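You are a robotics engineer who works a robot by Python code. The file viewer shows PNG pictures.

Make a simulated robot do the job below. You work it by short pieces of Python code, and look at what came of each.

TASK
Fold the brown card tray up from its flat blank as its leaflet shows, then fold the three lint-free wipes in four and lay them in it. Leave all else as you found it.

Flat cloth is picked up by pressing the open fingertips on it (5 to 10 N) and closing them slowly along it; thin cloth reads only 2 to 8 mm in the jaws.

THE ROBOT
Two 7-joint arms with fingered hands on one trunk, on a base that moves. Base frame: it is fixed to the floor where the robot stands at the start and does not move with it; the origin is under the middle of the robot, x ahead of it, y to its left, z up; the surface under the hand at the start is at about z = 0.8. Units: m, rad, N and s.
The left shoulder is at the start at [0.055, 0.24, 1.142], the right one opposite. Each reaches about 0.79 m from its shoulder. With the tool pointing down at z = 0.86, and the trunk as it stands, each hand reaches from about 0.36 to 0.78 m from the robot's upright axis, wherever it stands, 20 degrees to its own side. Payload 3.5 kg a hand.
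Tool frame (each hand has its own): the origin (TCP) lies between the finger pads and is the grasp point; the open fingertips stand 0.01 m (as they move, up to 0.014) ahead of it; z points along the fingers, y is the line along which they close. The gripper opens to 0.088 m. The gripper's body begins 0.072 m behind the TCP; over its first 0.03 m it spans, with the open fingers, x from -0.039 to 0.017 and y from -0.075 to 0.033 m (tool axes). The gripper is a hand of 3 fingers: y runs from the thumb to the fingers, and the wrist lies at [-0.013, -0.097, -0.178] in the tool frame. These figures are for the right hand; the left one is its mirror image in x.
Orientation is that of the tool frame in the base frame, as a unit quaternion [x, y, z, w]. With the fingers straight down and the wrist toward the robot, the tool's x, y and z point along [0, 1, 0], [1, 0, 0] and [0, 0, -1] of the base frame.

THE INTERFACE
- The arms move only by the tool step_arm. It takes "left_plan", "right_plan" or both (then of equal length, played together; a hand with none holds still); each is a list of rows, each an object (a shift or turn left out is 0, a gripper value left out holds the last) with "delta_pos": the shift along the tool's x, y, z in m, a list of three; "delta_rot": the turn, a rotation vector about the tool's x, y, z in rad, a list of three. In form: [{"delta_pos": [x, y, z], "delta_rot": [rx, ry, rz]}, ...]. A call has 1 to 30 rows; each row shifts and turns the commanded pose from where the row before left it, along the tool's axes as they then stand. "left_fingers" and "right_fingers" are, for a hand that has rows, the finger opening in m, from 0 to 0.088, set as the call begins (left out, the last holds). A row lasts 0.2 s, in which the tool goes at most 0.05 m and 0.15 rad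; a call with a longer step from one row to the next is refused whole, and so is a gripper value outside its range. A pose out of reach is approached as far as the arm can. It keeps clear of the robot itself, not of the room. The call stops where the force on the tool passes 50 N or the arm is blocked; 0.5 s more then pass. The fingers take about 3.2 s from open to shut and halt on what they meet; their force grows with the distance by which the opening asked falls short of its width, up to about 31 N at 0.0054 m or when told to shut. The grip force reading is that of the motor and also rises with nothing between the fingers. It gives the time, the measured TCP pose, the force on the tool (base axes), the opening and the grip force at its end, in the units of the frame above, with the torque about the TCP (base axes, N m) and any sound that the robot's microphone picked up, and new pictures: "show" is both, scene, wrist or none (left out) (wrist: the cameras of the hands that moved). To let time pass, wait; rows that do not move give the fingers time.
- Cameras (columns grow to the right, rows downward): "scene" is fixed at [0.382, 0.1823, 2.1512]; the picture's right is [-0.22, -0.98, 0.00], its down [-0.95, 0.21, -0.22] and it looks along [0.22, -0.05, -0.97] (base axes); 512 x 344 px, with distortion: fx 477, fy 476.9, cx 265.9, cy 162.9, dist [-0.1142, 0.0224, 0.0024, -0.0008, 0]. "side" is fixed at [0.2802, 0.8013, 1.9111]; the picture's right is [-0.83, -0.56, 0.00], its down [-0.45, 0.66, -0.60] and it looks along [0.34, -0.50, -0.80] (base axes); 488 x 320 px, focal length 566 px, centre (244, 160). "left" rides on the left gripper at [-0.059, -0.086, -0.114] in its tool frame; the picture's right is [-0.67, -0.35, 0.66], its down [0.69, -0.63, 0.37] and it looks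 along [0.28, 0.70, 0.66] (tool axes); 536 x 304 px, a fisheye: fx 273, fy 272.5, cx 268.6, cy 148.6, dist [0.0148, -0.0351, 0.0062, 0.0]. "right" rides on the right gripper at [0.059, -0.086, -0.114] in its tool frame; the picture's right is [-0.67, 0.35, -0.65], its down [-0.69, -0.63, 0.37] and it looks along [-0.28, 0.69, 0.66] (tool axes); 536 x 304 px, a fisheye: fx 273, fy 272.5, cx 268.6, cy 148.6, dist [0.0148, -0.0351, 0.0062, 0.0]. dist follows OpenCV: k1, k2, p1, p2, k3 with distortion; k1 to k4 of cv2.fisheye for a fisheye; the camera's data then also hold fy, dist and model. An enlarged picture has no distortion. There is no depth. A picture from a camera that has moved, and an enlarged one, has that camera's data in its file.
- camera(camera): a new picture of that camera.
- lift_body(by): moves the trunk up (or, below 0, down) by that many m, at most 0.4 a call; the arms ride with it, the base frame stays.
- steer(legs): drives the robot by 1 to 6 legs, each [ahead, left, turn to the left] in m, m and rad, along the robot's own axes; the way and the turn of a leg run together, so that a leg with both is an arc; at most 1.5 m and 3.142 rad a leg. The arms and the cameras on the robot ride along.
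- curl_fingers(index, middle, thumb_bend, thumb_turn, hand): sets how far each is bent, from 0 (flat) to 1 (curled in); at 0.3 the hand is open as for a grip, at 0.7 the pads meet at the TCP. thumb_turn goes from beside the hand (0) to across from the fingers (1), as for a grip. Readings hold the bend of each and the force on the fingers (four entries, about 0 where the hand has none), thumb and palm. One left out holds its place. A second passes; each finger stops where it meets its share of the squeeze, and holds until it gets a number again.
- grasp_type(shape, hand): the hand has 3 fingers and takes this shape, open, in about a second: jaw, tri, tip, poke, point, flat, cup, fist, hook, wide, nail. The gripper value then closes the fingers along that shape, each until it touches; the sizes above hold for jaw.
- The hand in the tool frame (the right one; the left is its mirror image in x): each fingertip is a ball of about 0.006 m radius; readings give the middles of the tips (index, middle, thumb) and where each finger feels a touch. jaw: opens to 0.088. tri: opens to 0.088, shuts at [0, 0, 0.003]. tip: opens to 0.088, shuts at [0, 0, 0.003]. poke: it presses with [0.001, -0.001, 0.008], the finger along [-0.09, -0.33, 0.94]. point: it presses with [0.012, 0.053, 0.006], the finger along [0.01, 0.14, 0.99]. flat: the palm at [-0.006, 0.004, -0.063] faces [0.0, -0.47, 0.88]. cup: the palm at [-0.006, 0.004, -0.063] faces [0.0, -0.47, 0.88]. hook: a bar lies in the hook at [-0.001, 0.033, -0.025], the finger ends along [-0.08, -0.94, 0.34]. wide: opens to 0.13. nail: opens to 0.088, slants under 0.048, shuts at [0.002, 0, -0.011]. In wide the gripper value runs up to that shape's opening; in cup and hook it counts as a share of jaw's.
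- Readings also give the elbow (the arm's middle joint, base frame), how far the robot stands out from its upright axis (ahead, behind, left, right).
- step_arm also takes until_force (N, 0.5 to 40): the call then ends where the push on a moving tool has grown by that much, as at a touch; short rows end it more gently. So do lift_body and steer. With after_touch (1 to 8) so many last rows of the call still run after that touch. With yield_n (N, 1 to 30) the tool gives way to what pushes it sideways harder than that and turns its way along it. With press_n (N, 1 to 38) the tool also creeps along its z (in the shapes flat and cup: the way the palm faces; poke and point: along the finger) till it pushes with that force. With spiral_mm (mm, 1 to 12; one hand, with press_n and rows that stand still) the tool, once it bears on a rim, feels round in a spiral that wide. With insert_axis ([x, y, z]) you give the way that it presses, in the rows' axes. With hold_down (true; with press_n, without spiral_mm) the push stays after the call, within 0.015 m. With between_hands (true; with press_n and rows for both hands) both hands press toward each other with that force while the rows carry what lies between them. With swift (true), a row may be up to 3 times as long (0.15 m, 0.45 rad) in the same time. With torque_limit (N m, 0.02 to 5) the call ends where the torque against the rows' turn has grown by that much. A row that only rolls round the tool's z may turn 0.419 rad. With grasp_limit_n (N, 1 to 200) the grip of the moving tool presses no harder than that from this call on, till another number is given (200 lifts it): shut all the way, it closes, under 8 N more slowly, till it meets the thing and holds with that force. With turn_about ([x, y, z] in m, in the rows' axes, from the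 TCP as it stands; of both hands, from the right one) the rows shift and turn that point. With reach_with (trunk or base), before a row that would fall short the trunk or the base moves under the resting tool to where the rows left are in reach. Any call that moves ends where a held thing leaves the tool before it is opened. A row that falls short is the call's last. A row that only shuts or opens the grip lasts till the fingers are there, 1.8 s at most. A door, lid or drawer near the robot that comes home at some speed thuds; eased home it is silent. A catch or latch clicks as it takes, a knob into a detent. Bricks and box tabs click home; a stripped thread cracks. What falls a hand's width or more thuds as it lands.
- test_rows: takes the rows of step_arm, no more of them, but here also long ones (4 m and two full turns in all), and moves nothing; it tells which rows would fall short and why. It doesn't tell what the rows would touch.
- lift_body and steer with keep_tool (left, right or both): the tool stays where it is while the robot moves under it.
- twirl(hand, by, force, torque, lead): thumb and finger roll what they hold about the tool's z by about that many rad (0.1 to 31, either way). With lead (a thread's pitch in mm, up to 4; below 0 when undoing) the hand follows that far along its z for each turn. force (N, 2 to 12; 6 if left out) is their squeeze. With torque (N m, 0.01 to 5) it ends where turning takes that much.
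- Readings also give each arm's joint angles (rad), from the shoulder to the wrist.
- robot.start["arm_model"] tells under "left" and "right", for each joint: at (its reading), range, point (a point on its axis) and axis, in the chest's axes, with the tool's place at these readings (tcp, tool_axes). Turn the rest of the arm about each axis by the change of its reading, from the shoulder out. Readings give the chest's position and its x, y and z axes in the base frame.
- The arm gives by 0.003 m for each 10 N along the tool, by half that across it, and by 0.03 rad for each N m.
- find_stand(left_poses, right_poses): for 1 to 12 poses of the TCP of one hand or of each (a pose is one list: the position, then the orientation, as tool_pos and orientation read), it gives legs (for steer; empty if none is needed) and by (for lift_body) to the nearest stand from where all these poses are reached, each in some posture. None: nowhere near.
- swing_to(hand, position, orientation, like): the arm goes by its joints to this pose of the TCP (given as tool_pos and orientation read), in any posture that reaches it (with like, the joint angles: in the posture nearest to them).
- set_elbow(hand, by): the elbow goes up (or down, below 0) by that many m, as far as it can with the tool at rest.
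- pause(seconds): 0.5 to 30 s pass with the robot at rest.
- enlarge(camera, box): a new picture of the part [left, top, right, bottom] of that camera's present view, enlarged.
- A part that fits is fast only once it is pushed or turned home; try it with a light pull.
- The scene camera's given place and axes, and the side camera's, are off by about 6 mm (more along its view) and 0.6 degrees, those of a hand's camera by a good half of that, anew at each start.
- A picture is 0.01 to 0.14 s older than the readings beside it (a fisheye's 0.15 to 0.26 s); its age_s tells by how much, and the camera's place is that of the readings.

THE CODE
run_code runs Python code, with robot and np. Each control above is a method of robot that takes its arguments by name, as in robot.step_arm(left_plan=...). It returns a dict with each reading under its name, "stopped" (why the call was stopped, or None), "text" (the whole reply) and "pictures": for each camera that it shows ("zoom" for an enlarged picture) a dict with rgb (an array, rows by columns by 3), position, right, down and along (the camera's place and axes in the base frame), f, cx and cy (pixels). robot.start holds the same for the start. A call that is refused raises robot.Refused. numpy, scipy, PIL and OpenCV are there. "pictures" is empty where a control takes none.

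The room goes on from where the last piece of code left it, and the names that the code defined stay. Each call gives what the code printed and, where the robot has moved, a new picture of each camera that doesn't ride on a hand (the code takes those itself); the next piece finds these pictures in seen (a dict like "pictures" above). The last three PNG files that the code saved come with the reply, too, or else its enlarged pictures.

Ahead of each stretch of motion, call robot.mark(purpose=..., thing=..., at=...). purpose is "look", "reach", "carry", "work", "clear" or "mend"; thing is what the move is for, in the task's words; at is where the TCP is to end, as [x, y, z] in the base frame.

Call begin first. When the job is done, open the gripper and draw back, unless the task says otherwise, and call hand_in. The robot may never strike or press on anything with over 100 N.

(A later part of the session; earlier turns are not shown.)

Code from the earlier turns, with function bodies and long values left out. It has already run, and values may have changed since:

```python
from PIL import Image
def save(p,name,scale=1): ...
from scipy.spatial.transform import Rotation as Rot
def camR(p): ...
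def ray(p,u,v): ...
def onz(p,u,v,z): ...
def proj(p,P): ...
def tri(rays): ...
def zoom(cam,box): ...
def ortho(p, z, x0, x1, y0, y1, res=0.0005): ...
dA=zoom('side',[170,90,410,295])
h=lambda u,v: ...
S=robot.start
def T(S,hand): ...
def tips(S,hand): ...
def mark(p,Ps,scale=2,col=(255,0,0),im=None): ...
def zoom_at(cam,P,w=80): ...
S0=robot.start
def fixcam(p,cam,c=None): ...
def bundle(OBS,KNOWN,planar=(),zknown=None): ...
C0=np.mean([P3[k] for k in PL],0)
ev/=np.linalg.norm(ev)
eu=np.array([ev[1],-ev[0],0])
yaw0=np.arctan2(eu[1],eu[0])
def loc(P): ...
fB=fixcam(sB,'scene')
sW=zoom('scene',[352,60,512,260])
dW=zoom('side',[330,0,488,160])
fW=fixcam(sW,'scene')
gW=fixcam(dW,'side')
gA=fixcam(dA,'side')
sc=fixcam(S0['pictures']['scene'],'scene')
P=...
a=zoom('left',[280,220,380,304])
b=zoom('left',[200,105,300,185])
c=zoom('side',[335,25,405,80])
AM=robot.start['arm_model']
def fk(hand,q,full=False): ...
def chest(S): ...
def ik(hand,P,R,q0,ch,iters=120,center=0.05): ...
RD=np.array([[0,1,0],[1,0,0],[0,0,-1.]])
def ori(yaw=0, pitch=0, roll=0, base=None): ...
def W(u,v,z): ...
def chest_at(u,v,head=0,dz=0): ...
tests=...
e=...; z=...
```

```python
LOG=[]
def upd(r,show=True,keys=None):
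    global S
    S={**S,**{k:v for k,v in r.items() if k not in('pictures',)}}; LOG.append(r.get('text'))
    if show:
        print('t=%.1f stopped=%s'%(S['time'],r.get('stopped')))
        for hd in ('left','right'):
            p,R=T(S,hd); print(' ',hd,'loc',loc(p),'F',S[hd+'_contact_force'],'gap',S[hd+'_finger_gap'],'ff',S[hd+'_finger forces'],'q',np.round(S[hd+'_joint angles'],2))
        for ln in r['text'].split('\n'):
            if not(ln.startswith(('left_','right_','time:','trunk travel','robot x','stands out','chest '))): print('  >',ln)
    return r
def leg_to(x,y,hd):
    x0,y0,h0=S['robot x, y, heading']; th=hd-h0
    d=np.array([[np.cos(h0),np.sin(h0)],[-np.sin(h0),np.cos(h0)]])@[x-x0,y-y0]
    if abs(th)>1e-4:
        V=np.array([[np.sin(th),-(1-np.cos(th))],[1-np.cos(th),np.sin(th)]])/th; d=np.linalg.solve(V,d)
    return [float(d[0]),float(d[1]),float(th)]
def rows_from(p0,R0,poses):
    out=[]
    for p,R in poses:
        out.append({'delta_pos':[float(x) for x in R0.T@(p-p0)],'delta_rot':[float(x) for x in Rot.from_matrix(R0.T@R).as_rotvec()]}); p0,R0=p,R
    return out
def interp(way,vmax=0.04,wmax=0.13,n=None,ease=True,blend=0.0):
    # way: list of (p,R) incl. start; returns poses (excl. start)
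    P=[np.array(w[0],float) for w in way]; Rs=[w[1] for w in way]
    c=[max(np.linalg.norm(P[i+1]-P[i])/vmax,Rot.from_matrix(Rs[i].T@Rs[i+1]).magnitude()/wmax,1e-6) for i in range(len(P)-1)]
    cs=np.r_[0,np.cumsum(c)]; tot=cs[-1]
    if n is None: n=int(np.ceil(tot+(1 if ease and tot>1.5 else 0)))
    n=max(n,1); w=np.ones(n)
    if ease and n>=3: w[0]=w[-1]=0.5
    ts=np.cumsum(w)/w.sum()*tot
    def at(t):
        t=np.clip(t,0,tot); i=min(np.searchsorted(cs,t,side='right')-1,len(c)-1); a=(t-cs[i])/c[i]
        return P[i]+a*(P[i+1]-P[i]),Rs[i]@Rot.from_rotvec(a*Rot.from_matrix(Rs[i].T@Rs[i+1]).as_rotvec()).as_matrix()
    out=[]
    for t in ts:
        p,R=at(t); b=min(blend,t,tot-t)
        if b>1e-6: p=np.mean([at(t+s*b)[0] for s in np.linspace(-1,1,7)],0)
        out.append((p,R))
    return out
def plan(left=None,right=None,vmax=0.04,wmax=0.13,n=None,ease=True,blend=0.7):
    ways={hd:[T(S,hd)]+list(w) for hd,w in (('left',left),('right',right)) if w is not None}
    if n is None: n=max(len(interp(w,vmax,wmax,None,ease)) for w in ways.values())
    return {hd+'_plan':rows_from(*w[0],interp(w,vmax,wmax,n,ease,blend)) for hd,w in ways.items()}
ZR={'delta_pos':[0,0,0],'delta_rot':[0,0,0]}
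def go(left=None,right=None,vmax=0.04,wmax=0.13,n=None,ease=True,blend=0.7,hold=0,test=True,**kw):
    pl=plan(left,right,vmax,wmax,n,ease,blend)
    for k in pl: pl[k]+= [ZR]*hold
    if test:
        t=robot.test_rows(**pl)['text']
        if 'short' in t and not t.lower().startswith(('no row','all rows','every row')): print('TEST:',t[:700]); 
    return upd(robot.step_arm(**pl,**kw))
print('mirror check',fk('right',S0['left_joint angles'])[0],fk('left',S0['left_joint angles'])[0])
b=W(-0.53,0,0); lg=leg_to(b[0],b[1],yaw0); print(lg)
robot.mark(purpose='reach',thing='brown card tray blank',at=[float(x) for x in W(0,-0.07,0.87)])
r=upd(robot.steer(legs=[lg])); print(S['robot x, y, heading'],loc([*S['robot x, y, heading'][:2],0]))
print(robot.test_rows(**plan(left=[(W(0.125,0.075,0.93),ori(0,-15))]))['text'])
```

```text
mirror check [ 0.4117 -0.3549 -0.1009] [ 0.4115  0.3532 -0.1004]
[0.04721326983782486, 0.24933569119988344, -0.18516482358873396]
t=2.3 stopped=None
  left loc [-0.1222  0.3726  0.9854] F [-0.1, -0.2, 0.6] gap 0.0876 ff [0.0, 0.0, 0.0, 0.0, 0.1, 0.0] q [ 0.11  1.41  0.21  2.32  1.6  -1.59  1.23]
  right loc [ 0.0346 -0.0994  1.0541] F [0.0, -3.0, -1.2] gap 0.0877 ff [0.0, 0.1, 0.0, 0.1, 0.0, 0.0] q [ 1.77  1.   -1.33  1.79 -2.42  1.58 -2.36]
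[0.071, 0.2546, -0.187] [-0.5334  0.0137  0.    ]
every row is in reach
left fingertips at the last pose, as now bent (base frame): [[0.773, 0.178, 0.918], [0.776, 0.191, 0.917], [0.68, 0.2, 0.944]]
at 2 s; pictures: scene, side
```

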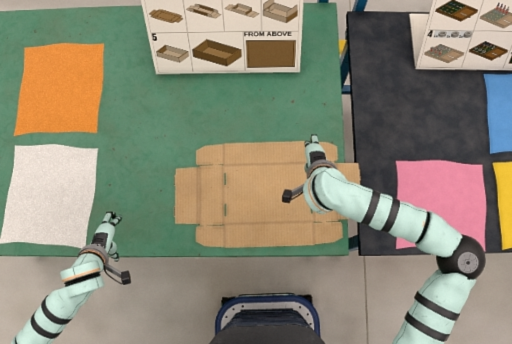

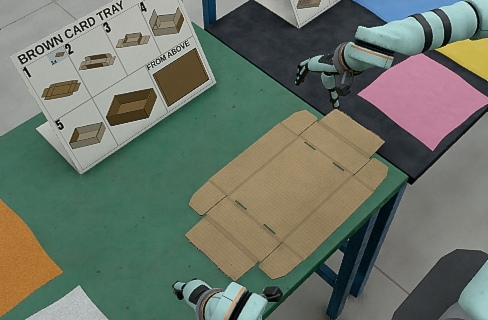

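```python
def zat(cam,P,w=80):
    base=fixcam(S0['pictures'][cam],cam); u,v=proj(base,P)[0]
    H,Wd=base['rgb'].shape[:2]; hh=w*H/Wd
    u=np.clip(u,w/2,Wd-w/2); v=np.clip(v,hh/2,H-hh/2)
    return fixcam(zoom(cam,[u-w/2,v-hh/2,u+w/2,v+hh/2]),cam)
def stack(ims,name,horizontal=False):
    if horizontal:
        im=Image.new('RGB',(sum(i.width for i in ims),max(i.height for i in ims))); x=0
        for i in ims: im.paste(i,(x,0)); x+=i.width
    else:
        im=Image.new('RGB',(max(i.width for i in ims),sum(i.height for i in ims))); y=0
        for i in ims: im.paste(i,(0,y)); y+=i.height
    im.save(name)
stack([mark(zat('side',tips(S,hd).mean(0),90),tips(S,hd)) for hd in('left','right')],'a.png')
ch=chest(S); print(ch[0])
Ph,Rh=W(0,-0.07,1.0),ori(60,0)
qr,e,mg,el=ik('right',Ph,Rh,[0.9,0.7,-0.6,1.6,1.6,-1.4,0.1],ch); print(qr,e,mg,loc(el))
q0=np.array(S['right_joint angles'])
for a in np.linspace(0,1,11):
    p,R,pp,ax=fk('right',q0+a*(qr-q0),True); print(round(a,1),loc(ch[0]+ch[1]@p),loc(ch[0]+ch[1]@pp[5]))
q=S['left_joint angles']
for n,u,v,z,ya,pi in [('far0',0.125,0.075,0.865,0,-15),('far0b',0.125,0.075,0.865,0,-25),('far1',0.02,0.075,0.92,0,-15),('near0',-0.125,0.075,0.865,0,15),('near0b',-0.125,0.075,0.865,0,25),('near1',-0.02,0.075,0.92,0,15)]:
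    q,e,mg,el=ik('left',W(u,v,z),ori(ya,pi),q,ch); print(n,q.round(2),'err %.4f margin %.2f'%(e,mg),loc(el).round(2))
```

```text
[0.0877 0.2554 1.1467]
[ 1.1937  0.8193 -0.6844  1.7169  1.8202 -1.5468  0.4026] 3.20065839025566e-06 0.7963467297195694 [-0.2076 -0.3702  1.0799]
0.0 [ 0.0319 -0.101   1.0569] [-0.065  -0.1134  1.2348]
0.1 [-0.0088 -0.02    1.0577] [-0.0629 -0.1128  1.2299]
0.2 [-0.0415  0.0466  1.1015] [-0.0607 -0.1132  1.2251]
0.3 [-0.046   0.0821  1.1723] [-0.0582 -0.1148  1.2202]
0.4 [-0.0146  0.0798  1.239 ] [-0.0556 -0.1175  1.2152]
0.5 [0.0421 0.0473 1.2705] [-0.0528 -0.1215  1.2099]
0.6 [0.0998 0.0021 1.2512] [-0.0499 -0.1267  1.2044]
0.7 [ 0.1317 -0.0373  1.1887] [-0.0468 -0.1332  1.1986]
0.8 [ 0.1224 -0.0603  1.1081] [-0.0437 -0.1409  1.1922]
0.9 [ 0.0732 -0.068   1.0387] [-0.0406 -0.15    1.1853]
1.0 [ 0.   -0.07  1.  ] [-0.0376 -0.1603  1.1778]
far0 [ 1.39  0.27 -0.84  0.72  1.26 -1.52  1.1 ] err 0.0000 margin 0.67 [-0.17  0.23  1.07]
far0b [ 1.52  0.14 -0.76  0.32  1.35 -1.55  0.89] err 0.0116 margin 0.29 [-0.17  0.18  1.1 ]
far1 [ 1.36  0.61 -1.04  1.53  1.57 -1.84  1.69] err 0.0000 margin 0.99 [-0.18  0.33  1.09]
near0 [ 0.63  0.46 -0.96  2.29  0.6  -2.21  1.92] err 0.0000 margin 0.23 [-0.31  0.35  0.9 ]
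near0b [ 0.39  0.35 -0.91  2.29  0.09 -1.91  1.58] err 0.0000 margin 0.23 [-0.38  0.33  0.86]
near1 [ 0.68  0.19 -0.53  2.02  0.53 -2.04  1.38] err 0.0000 margin 0.49 [-0.3   0.27  0.9 ]
at 2 s; pictures: a.png
```

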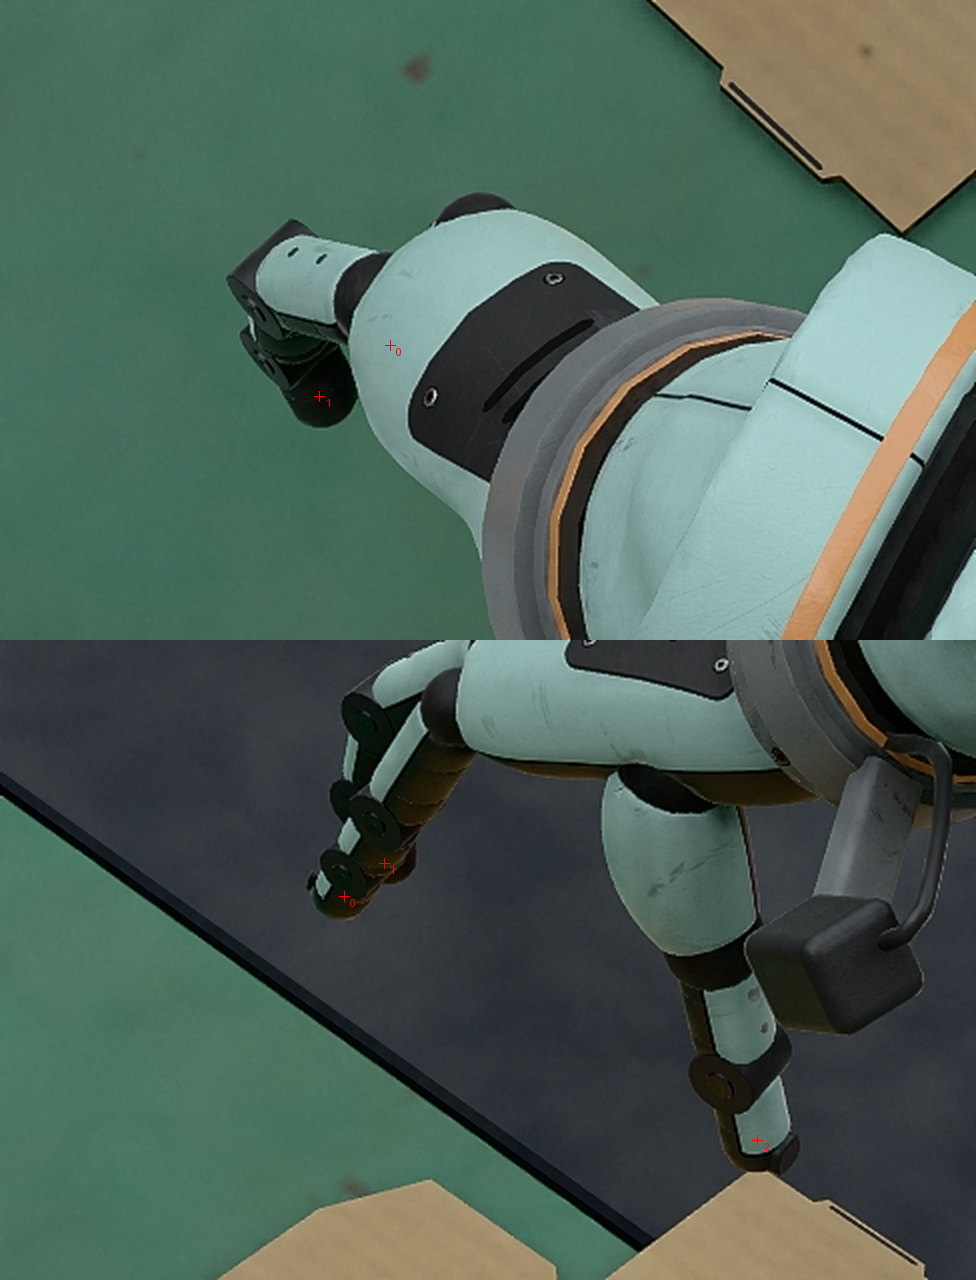

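```python
def fl(x): return [float(a) for a in x]
def quat(R): return fl(Rot.from_matrix(R).as_quat())
Ph,Rh=W(0,-0.07,0.94),ori(60,0)
qr,e,mg,el=ik('right',Ph,Rh,qr,ch)
robot.mark(purpose='reach',thing='floor of the card tray blank',at=fl(W(0,-0.07,0.864)))
try:
    r=upd(robot.swing_to(hand='right',position=fl(Ph),orientation=quat(Rh),like=fl(qr)))
except robot.Refused as ex: print('refused',ex)
```

```text
t=7.2 stopped=None
  left loc [-0.1227  0.371   0.9861] F [0.5, -0.2, 0.3] gap 0.0876 ff [0.0, 0.1, 0.1, 0.0, 0.1, 0.0] q [ 0.11  1.41  0.21  2.32  1.6  -1.59  1.23]
  right loc [ 0.0001 -0.0706  0.9401] F [0.1, -0.9, -0.7] gap 0.088 ff [0.0, 0.0, 0.0, 0.0, 0.1, 0.0] q [ 1.1   0.81 -0.75  1.72  1.7  -1.4   0.32]
at 7 s; pictures: scene, side
```

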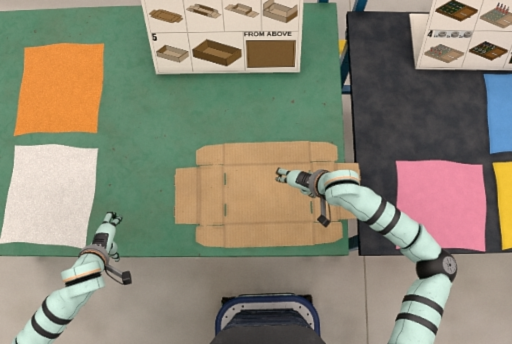

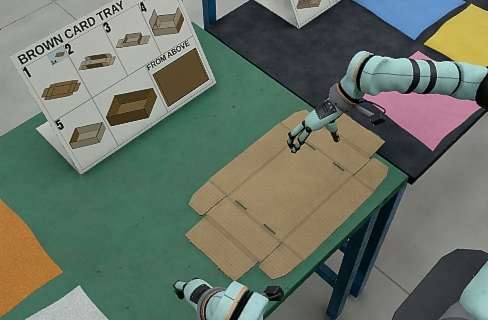

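```python
robot.mark(purpose='reach',thing='far long wall of the card tray',at=fl(W(0.135,0.075,0.885)))
r=upd(robot.grasp_type(shape='nail',hand='left'),False); print(S['left_fingertips'],S['left_bend'])
r=go(left=[(W(0.03,0.17,0.96),ori(0,-8)),(W(0.135,0.075,0.885),ori(0,-15))],right=[(W(0,-0.07,0.874),ori(60,0))],left_fingers=0.044,right_fingers=0.012,blend=2)
print(S['left_fingertips'],S['left_bend'],S['right_fingertips'])
mark(zat('side',tips(S,'left').mean(0),82),tips(S,'left')).save('a.png')
b=fixcam(zoom('left',[200,100,340,220]),'left'); mark(b,tips(S,'left')).save('b.png')
c=fixcam(robot.camera(camera='right')['pictures']['right'],'right'); mark(c,tips(S,'left')).save('c.png')
```

```text
[[-0.0002, 0.0489, 0.002], [0.0073, -0.003, -0.0385], [-0.0003, -0.049, 0.0005]] [0.31, 0.92, 0.3, 0.97]
t=11.8 stopped=None
  left loc [0.1337 0.075  0.8863] F [-0.6, 0.7, 1.1] gap 0.0445 ff [0.0, 0.1, 0.1, 0.0, 0.0, 0.1] q [ 1.42  0.27 -0.79  0.72  1.26 -1.58  1.09]
  right loc [ 0.0002 -0.0715  0.8737] F [-0.3, 0.2, -2.2] gap 0.0104 ff [0.1, 0.0, 0.0, 0.0, 0.0, 0.0] q [ 0.99  0.75 -0.78  1.67  1.57 -1.3   0.22]
  > left joints allow a turn about the tool's z of: [0.698, -0.349]
  > right joints allow a turn about the tool's z of: [1.745, -2.269]
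[[0.0002, 0.0283, -0.011], [0.0065, -0.0027, -0.0389], [-0.0009, -0.0294, -0.0104]] [0.57, 0.93, 0.38, 1.0] [[0.0047, 0.0122, 0.0043], [-0.009, 0.0109, 0.0032], [-0.0005, -0.0124, 0.0028]]
at 12 s; pictures: scene, side, a.png, b.png, c.png
```

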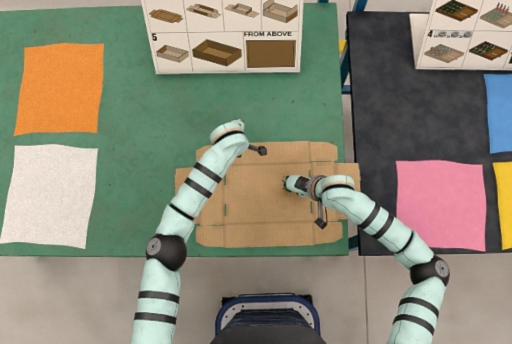

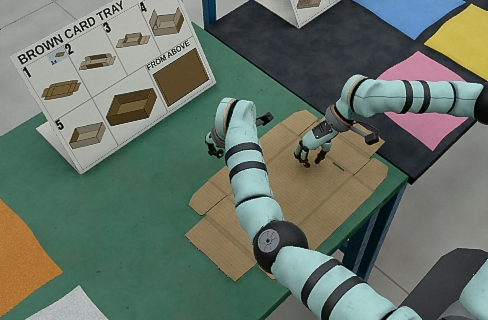

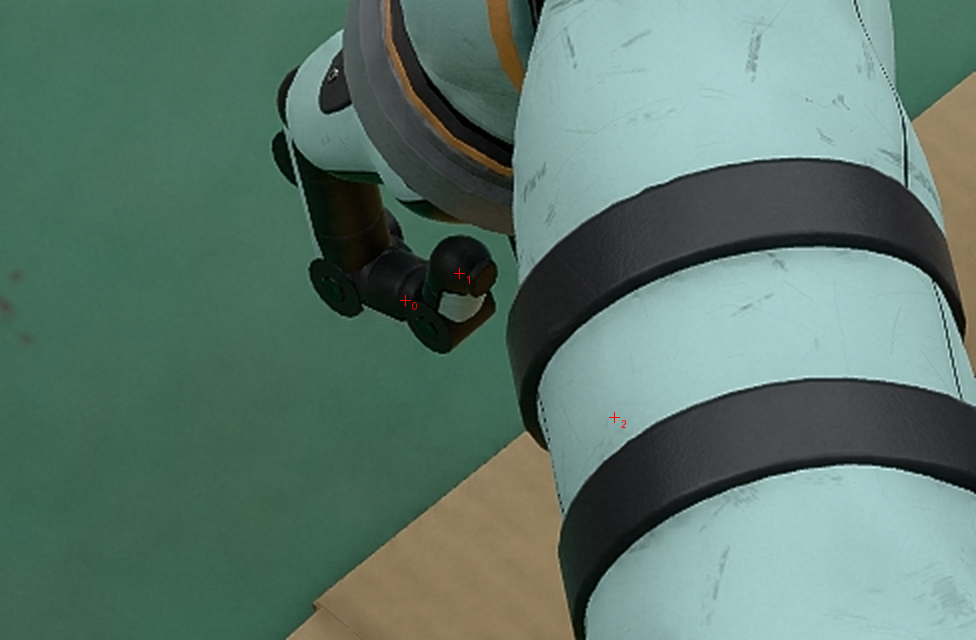

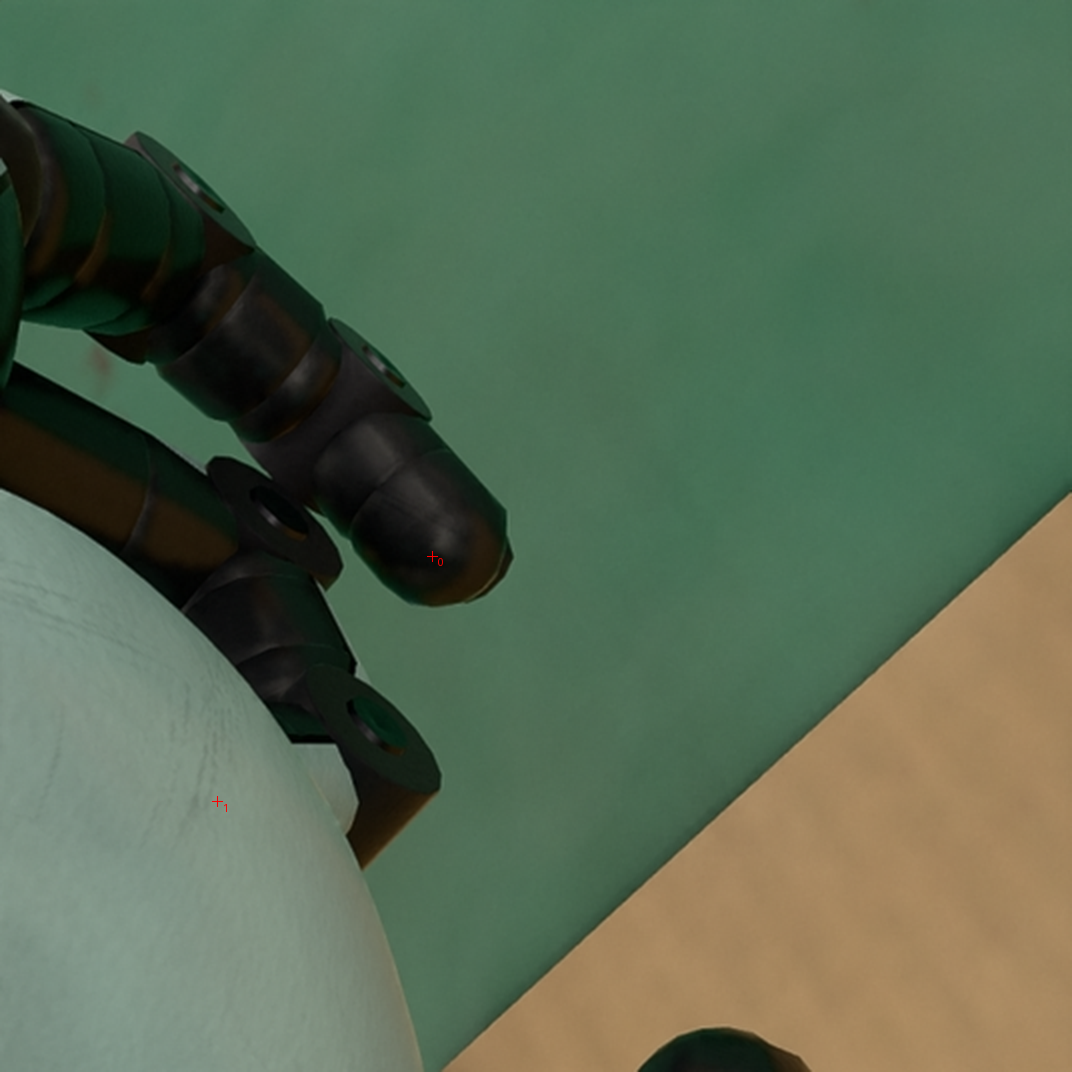

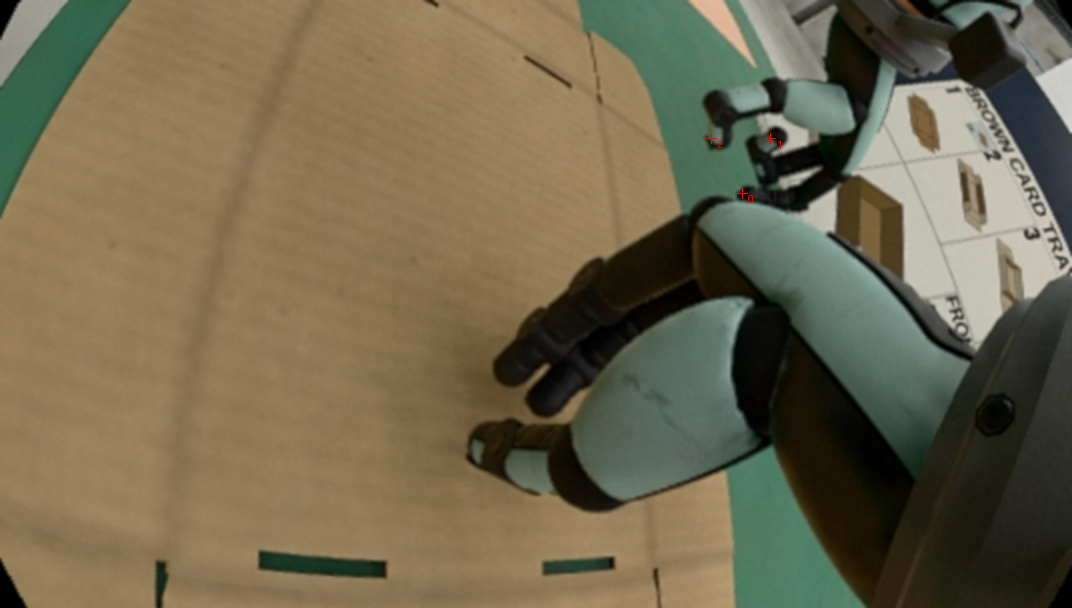

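```python
def in_tool(pic,u,v,hand,x):
    p,R=T(S,hand); o,r=ray(pic,*h(u,v)); o=R.T@(o-p); r=R.T@r; return o+r*(x-o[0])/r[0]
for n,u,v,x in [('PIP',197,190,-0.009),('DIP',385,365,-0.008),('ball',430,527,0),('nail',511,560,-0.002)]: print(n,in_tool(b,u,v,'left',x))
b2=fixcam(zoom('left',[240,170,360,290]),'left'); mark(b2,tips(S,'left')).save('a.png')
c2=fixcam(zoom('right',[335,30,425,120]),'right'); mark(c2,tips(S,'left')).save('b.png')
```

```text
PIP [-0.009   0.0499 -0.0373]
DIP [-0.008   0.0395 -0.0194]
ball [ 0.      0.0325 -0.0095]
nail [-0.002   0.0298 -0.0027]
at 12 s; pictures: a.png, b.png
```

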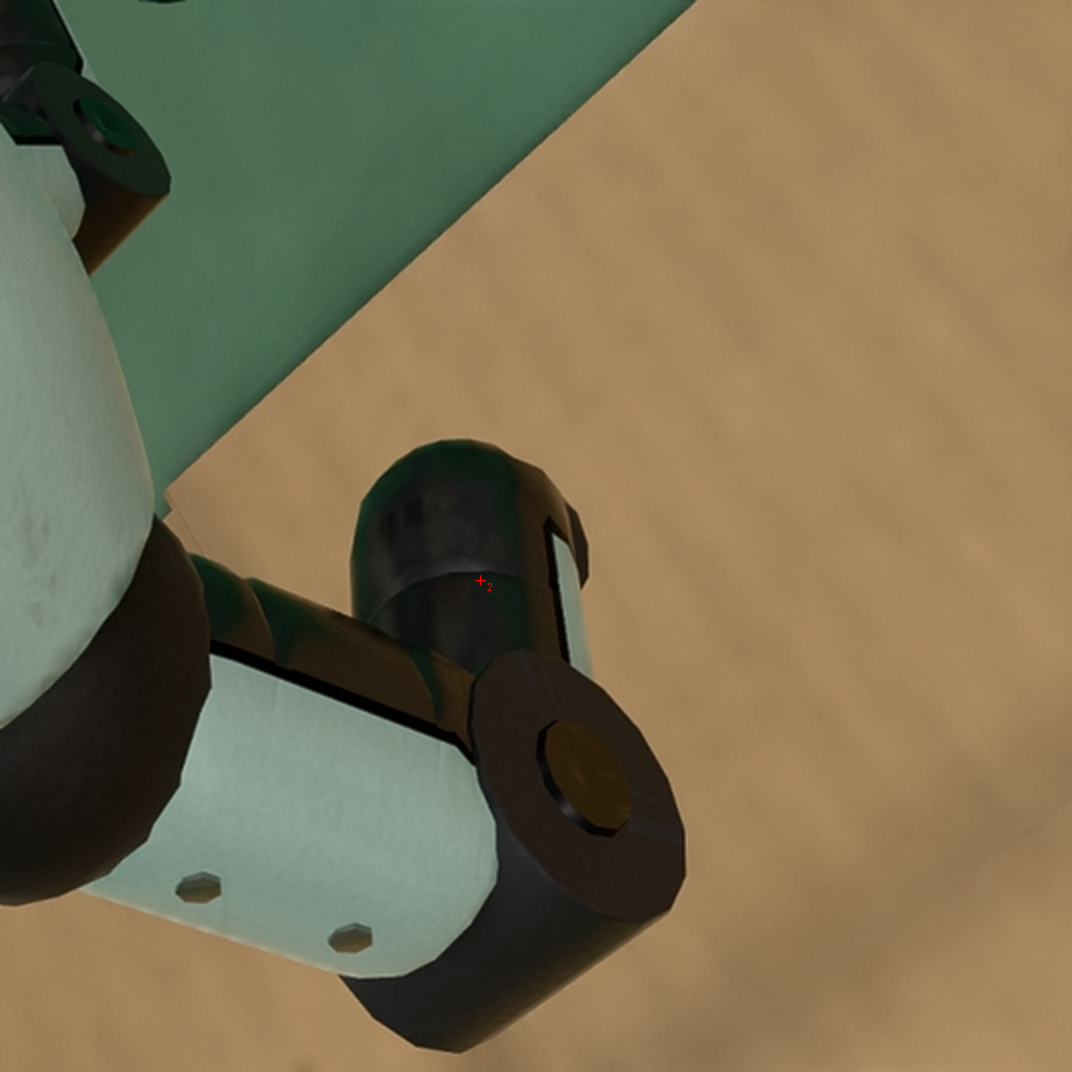

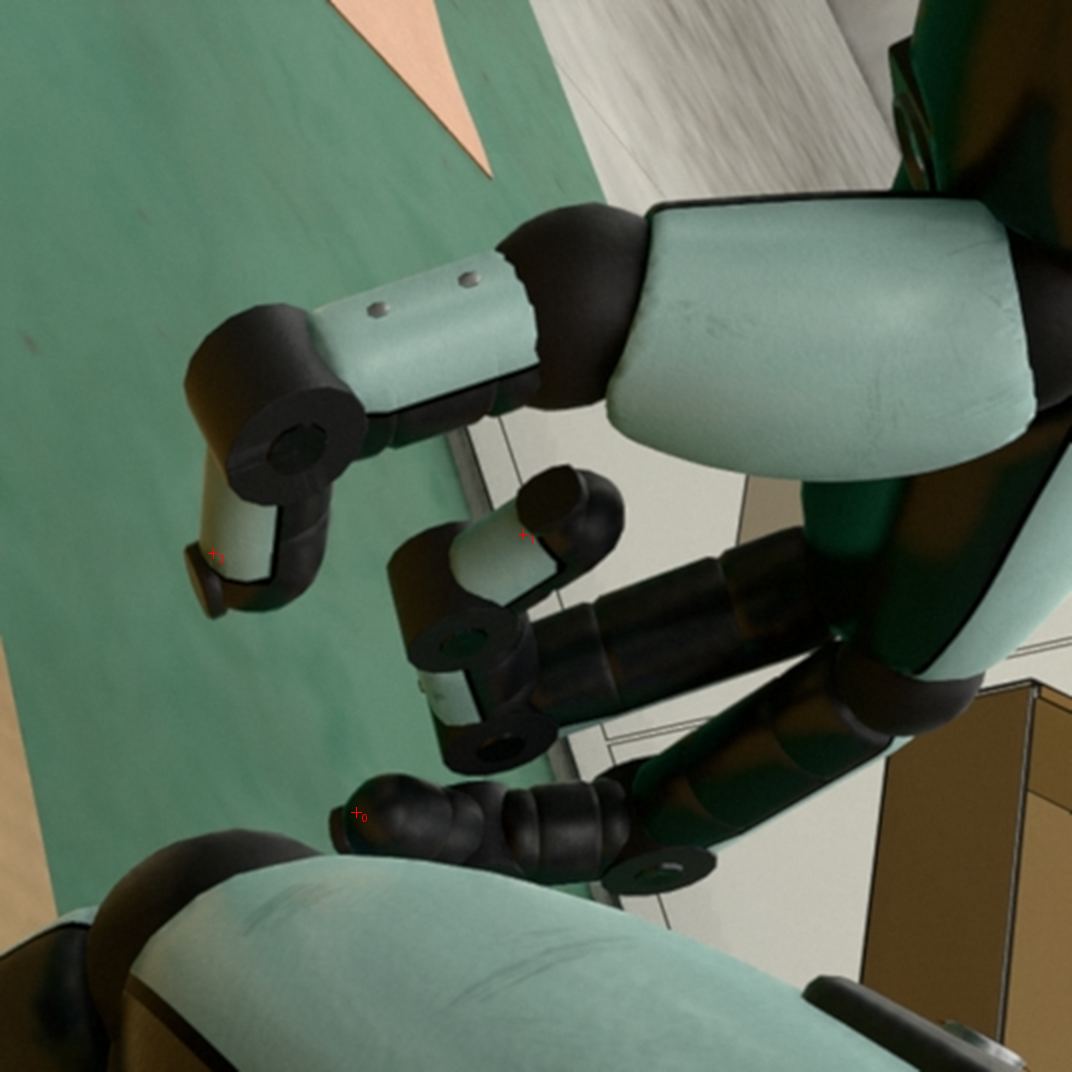

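```python
robot.mark(purpose='work',thing='hold down the floor of the card tray',at=fl(W(0,-0.07,0.864)))
r=upd(robot.step_arm(right_plan=[{'delta_pos':[0,0,0.003]}]+[ZR]*6,press_n=8,hold_down=True))
print(np.array([loc(t) for t in tips(S,'right')]),S['right_fingertips'])
```

```text
t=13.7 stopped=None
  left loc [0.1333 0.0747 0.8866] F [-1.3, 0.2, 1.0] gap 0.0445 ff [0.0, 0.1, 0.1, 0.0, 0.0, 0.0] q [ 1.42  0.27 -0.79  0.71  1.26 -1.57  1.09]
  right loc [-0.0001 -0.0707  0.8628] F [0.8, -0.2, 7.7] gap 0.0116 ff [4.5, 0.0, 0.1, 0.1, 3.4, 0.0] q [ 0.97  0.74 -0.78  1.65  1.54 -1.28  0.2 ]
  > right joints allow a turn about the tool's z of: [1.92, -2.269]
[[ 0.0009 -0.0585  0.8587]
 [ 0.0132 -0.0658  0.8596]
 [-0.0068 -0.0819  0.8614]] [[0.0053, 0.0111, 0.0041], [-0.009, 0.0109, 0.0032], [0.0002, -0.0131, 0.0014]]
at 14 s; pictures: scene, side
```

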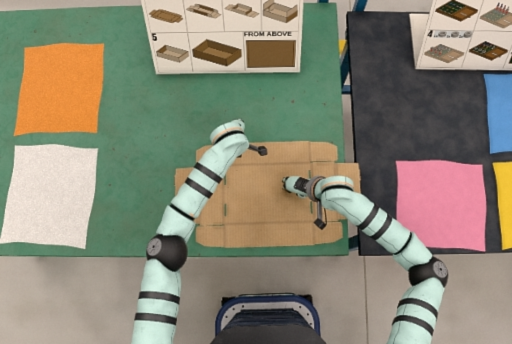

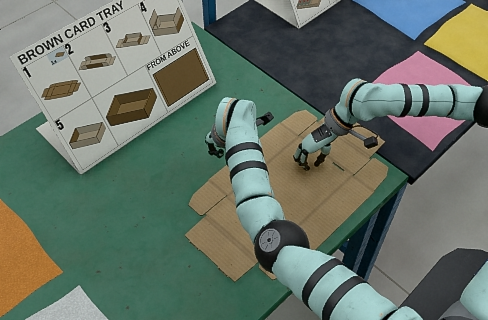

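```python
def at(P,R,off): return (np.array(P)-R@np.array(off),R)
def showtips(hd): print(hd,'tips',np.array([loc(t) for t in tips(S,hd)]).round(4).tolist(),S[hd+'_finger forces'])
oi=np.array(S['left_fingertips'][0]); Rf=ori(0,-15)
robot.mark(purpose='reach',thing='edge of the far long wall',at=fl(at(W(0.153,0.075,0.859),Rf,oi)[0]))
r=go(left=[at(W(0.154,0.075,0.864),Rf,oi)],vmax=0.012); showtips('left')
r=go(left=[at(W(0.153,0.075,0.855),Rf,oi)],vmax=0.0015,ease=False,until_force=4); showtips('left')
print(r['text'])
b=fixcam(zoom('left',[215,115,295,195]),'left'); mark(b,tips(S,'left')).save('a.png')
c2=zat
```

```text
t=15.8 stopped=None
  left loc [0.1246 0.0749 0.861 ] F [-0.7, 0.0, 1.5] gap 0.0445 ff [0.1, 0.1, 0.0, 0.0, 0.0, 0.0] q [ 1.36  0.27 -0.81  0.76  1.22 -1.54  1.11]
  right loc [-0.0003 -0.0708  0.8619] F [0.5, -0.8, 8.7] gap 0.0108 ff [4.0, 0.7, 0.0, 0.0, 4.4, 0.0] q [ 0.97  0.74 -0.78  1.65  1.54 -1.27  0.2 ]
  > left joints allow a turn about the tool's z of: [0.698, -0.524]
left tips [[0.1548, 0.0752, 0.8644], [0.132, 0.0813, 0.8993], [0.0989, 0.0739, 0.8786]] [0.1, 0.1, 0.0, 0.0, 0.0, 0.0]
t=17.7 stopped=None
  left loc [0.1231 0.0745 0.8523] F [-0.3, -1.1, 5.2] gap 0.0442 ff [4.0, 0.0, 0.0, 0.0, 0.0, 0.1] q [ 1.35  0.27 -0.8   0.75  1.22 -1.52  1.09]
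  right loc [ 0.0003 -0.0693  0.8633] F [2.0, -0.6, 6.6] gap 0.0121 ff [6.4, 0.0, 0.1, 0.0, 0.3, 0.0] q [ 0.97  0.74 -0.78  1.65  1.54 -1.27  0.2 ]
  > left joints allow a turn about the tool's z of: [0.698, -0.524]
left tips [[0.1537, 0.0733, 0.8554], [0.1307, 0.0813, 0.8905], [0.0974, 0.0739, 0.87]] [4.0, 0.0, 0.0, 0.0, 0.0, 0.1]
time: 17.7
left_tool_pos: [0.7274, 0.1928, 0.8523]
left_orientation: [0.765, 0.63, -0.087, -0.099]
left_contact_force: [-0.3, -1.1, 5.2]
left_ft_torque: [0.11, -0.13, 0.12]
left_finger_gap: 0.0442
left_finger_force: 0.0
left_shape: nail
left_bend: [0.58, 0.93, 0.38, 1.0]
left_finger forces: [4.0, 0.0, 0.0, 0.0, 0.0, 0.1]
left_fingertips: [[-0.001, 0.0287, -0.011], [0.0065, -0.0027, -0.0389], [-0.0009, -0.0294, -0.0104]]
left_touch: [[-0.0032, 0.0297, -0.006], -, -]
left_joint angles: [1.349, 0.267, -0.805, 0.754, 1.218, -1.524, 1.093]
left_elbow: [0.465, 0.407, 1.06]
right_tool_pos: [0.5801, 0.0742, 0.8633]
right_orientation: [0.349, 0.937, 0.002, -0.001]
right_contact_force: [2.0, -0.6, 6.6]
right_still pressing with: 8
right_ft_torque: [0.34, -0.05, -0.06]
right_finger_gap: 0.0121
right_finger_force: 0.1
right_shape: jaw
right_bend: [0.62, 0.64, 0.64, 1.0]
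right_finger forces: [6.4, 0.0, 0.1, 0.0, 0.3, 0.0]
right_fingertips: [[0.0051, 0.0136, 0.0045], [-0.0105, 0.0121, 0.0034], [0.0003, -0.0141, 0.0031]]
right_touch: [[0.0082, 0.0155, 0.011], -, -]
right_joint angles: [0.972, 0.738, -0.784, 1.653, 1.545, -1.274, 0.201]
right_elbow: [0.293, -0.176, 1.013]
left joints allow a turn about the tool's z of: [0.698, -0.524]
trunk travel left (down, up): [-0.224, 0.231]
robot x, y, heading: [0.0709, 0.2545, -0.187]
stands out: [0.72, 0.24, 0.31, 0.46]
chest position: [0.0868, 0.2527, 1.1474]
chest axes: [[0.9731, -0.1803, -0.1435], [0.1822, 0.9833, 0.0001], [0.141, -0.0263, 0.9897]]
at 18 s; pictures: scene, side, a.png
```

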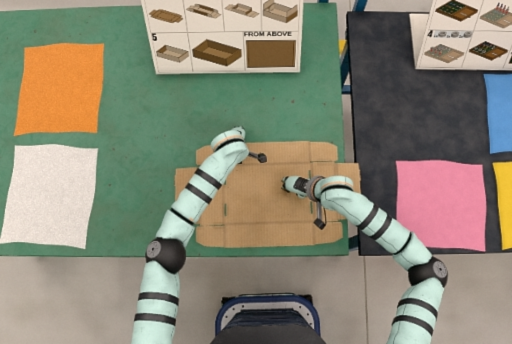

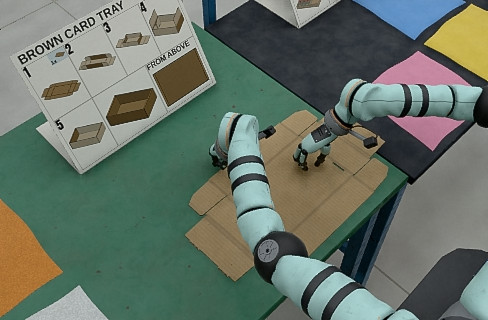

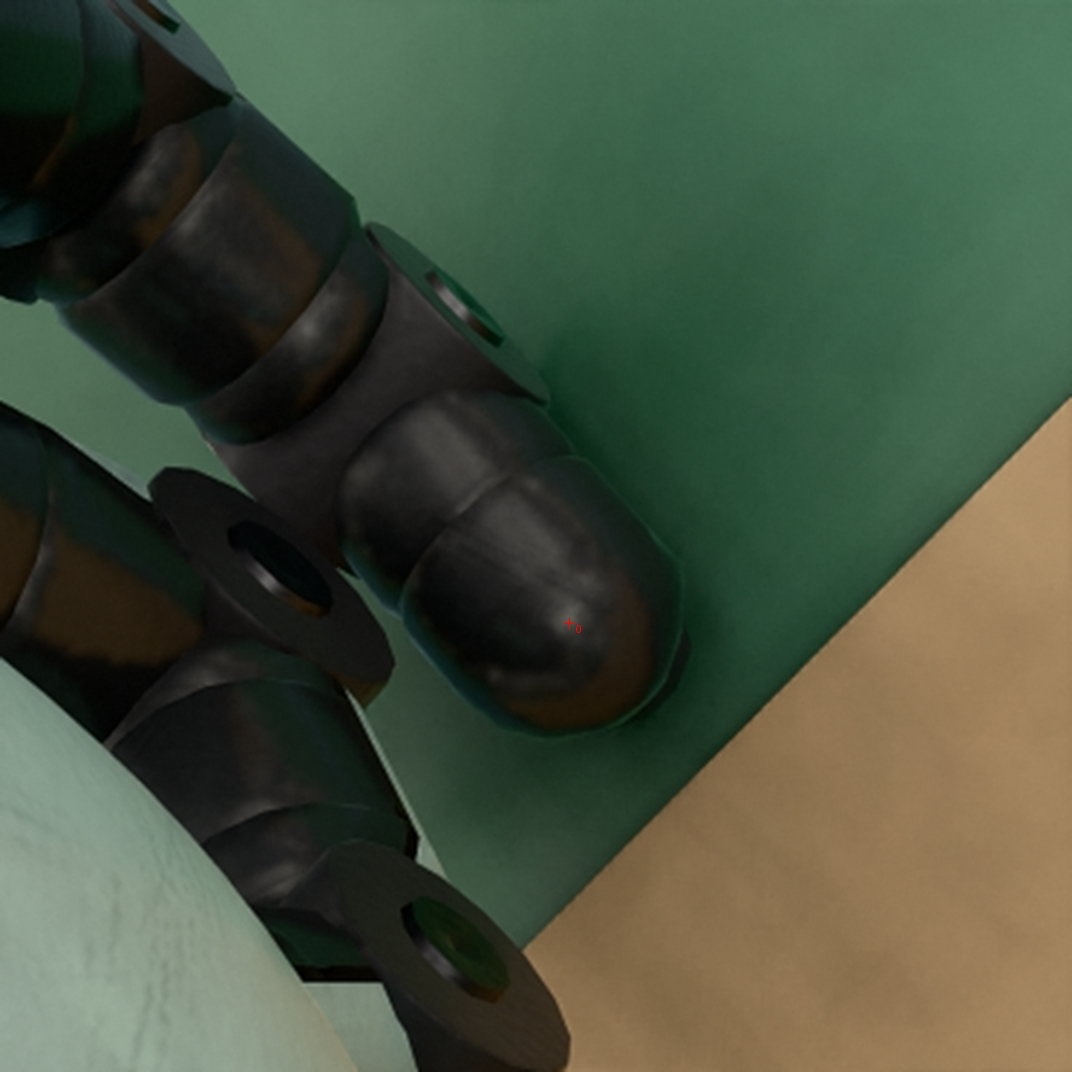

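```python
def rel(hand,steps,**kw):
    # steps: list of (du,dv,dz) in tray frame, one per row
    p,R=T(S,hand)
    rows=[{'delta_pos':fl(R.T@(s[0]*eu+s[1]*ev+np.array([0,0,s[2]])))} for s in steps]
    return upd(robot.step_arm(**{hand+'_plan':rows},**kw))
def touch(hd):
    p,R=T(S,hd); t=S.get(hd+'_touch')
    if t is None: return None
    return [None if (x is None or isinstance(x,str)) else loc(p+R@np.array(x)).round(4).tolist() for x in t]
print(S['left_touch'])
robot.mark(purpose='work',thing='fold up the far long wall',at=fl(W(0.03,0.075,0.905)))
r=rel('left',[(-0.002,0,0.0005)]+[(-0.002,0,0)]*4); showtips('left'); print(touch('left'),S['left_touch'],S['left_fingertips'])
b=fixcam(zoom('left',[215,115,295,195]),'left'); mark(b,tips(S,'left')).save('a.png')
```

```text
[[-0.0032, 0.0297, -0.006], None, None]
t=19.2 stopped=None
  left loc [0.1138 0.0752 0.8539] F [3.0, -1.1, 5.2] gap 0.0464 ff [5.8, 0.0, 0.0, 0.1, 0.1, 0.0] q [ 1.32  0.3  -0.8   0.86  1.22 -1.57  1.15]
  right loc [-0.0004 -0.0707  0.8627] F [-1.0, -2.3, 8.1] gap 0.0122 ff [0.7, 1.0, 0.0, 0.0, 6.9, 0.0] q [ 0.97  0.74 -0.78  1.65  1.54 -1.28  0.2 ]
  > left joints allow a turn about the tool's z of: [0.873, -0.524]
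left tips [[0.1458, 0.0748, 0.8555], [0.1214, 0.0819, 0.8921], [0.0881, 0.0745, 0.8716]] [5.8, 0.0, 0.0, 0.1, 0.1, 0.0]
[[0.1413, 0.074, 0.8523], None, None] [[-0.001, 0.027, -0.0056], None, None] [[-0.0002, 0.0305, -0.0099], [0.0065, -0.0027, -0.0389], [-0.0009, -0.0294, -0.0104]]
at 19 s; pictures: scene, side, a.png
```

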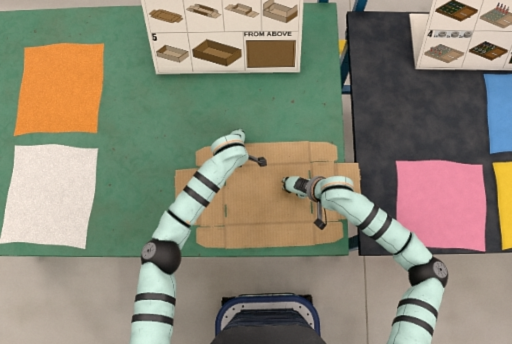

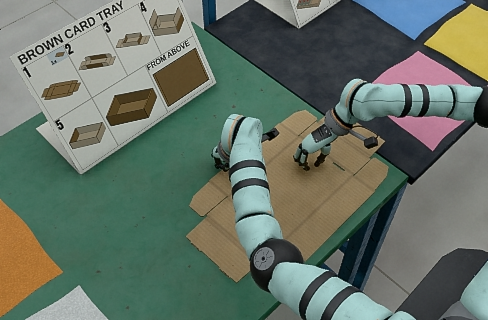

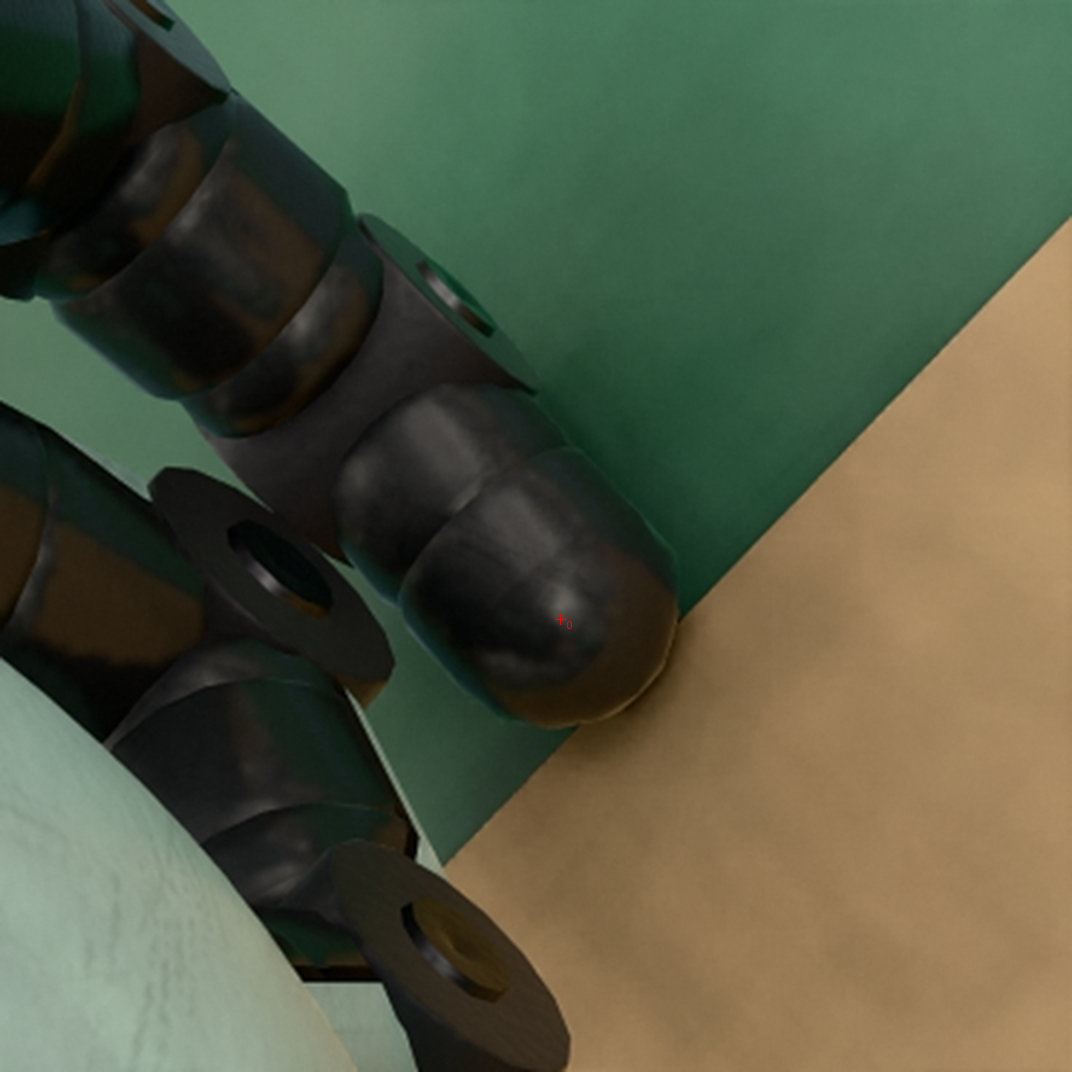

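```python
r=rel('left',[(-0.001,0,0.001),(-0.0003,0,0.002),(-0.0002,0,0.003),(-0.0004,0,0.004),(-0.0008,0,0.004),(-0.001,0,0.004)]); showtips('left'); print(touch('left'),S['left_touch'],S['left_fingertips'])
b=fixcam(zoom('left',[215,115,295,195]),'left'); mark(b,tips(S,'left')).save('a.png')
save(zoom('side',[170,90,410,295]),'b.png',2)
```

```text
t=20.9 stopped=None
  left loc [0.1088 0.0744 0.8704] F [-0.3, -0.8, 0.3] gap 0.0443 ff [0.0, 0.0, 0.1, 0.1, 0.0, 0.1] q [ 1.32  0.32 -0.79  0.92  1.25 -1.65  1.2 ]
  right loc [-0.0008 -0.0707  0.8628] F [-2.0, -2.1, 8.1] gap 0.0118 ff [0.1, 0.1, 0.1, 0.0, 8.3, 0.0] q [ 0.97  0.74 -0.78  1.65  1.55 -1.28  0.2 ]
  > left joints allow a turn about the tool's z of: [0.873, -0.698]
left tips [[0.1375, 0.0745, 0.8739], [0.1165, 0.0811, 0.9086], [0.0831, 0.0738, 0.8882]] [0.0, 0.0, 0.1, 0.1, 0.0, 0.1]
[[0.1363, 0.0733, 0.8687], None, None] [[-0.001, 0.027, -0.0056], None, None] [[0.0002, 0.0268, -0.011], [0.0065, -0.0027, -0.0389], [-0.0009, -0.0294, -0.0104]]
at 21 s; pictures: scene, side, a.png, b.png
```

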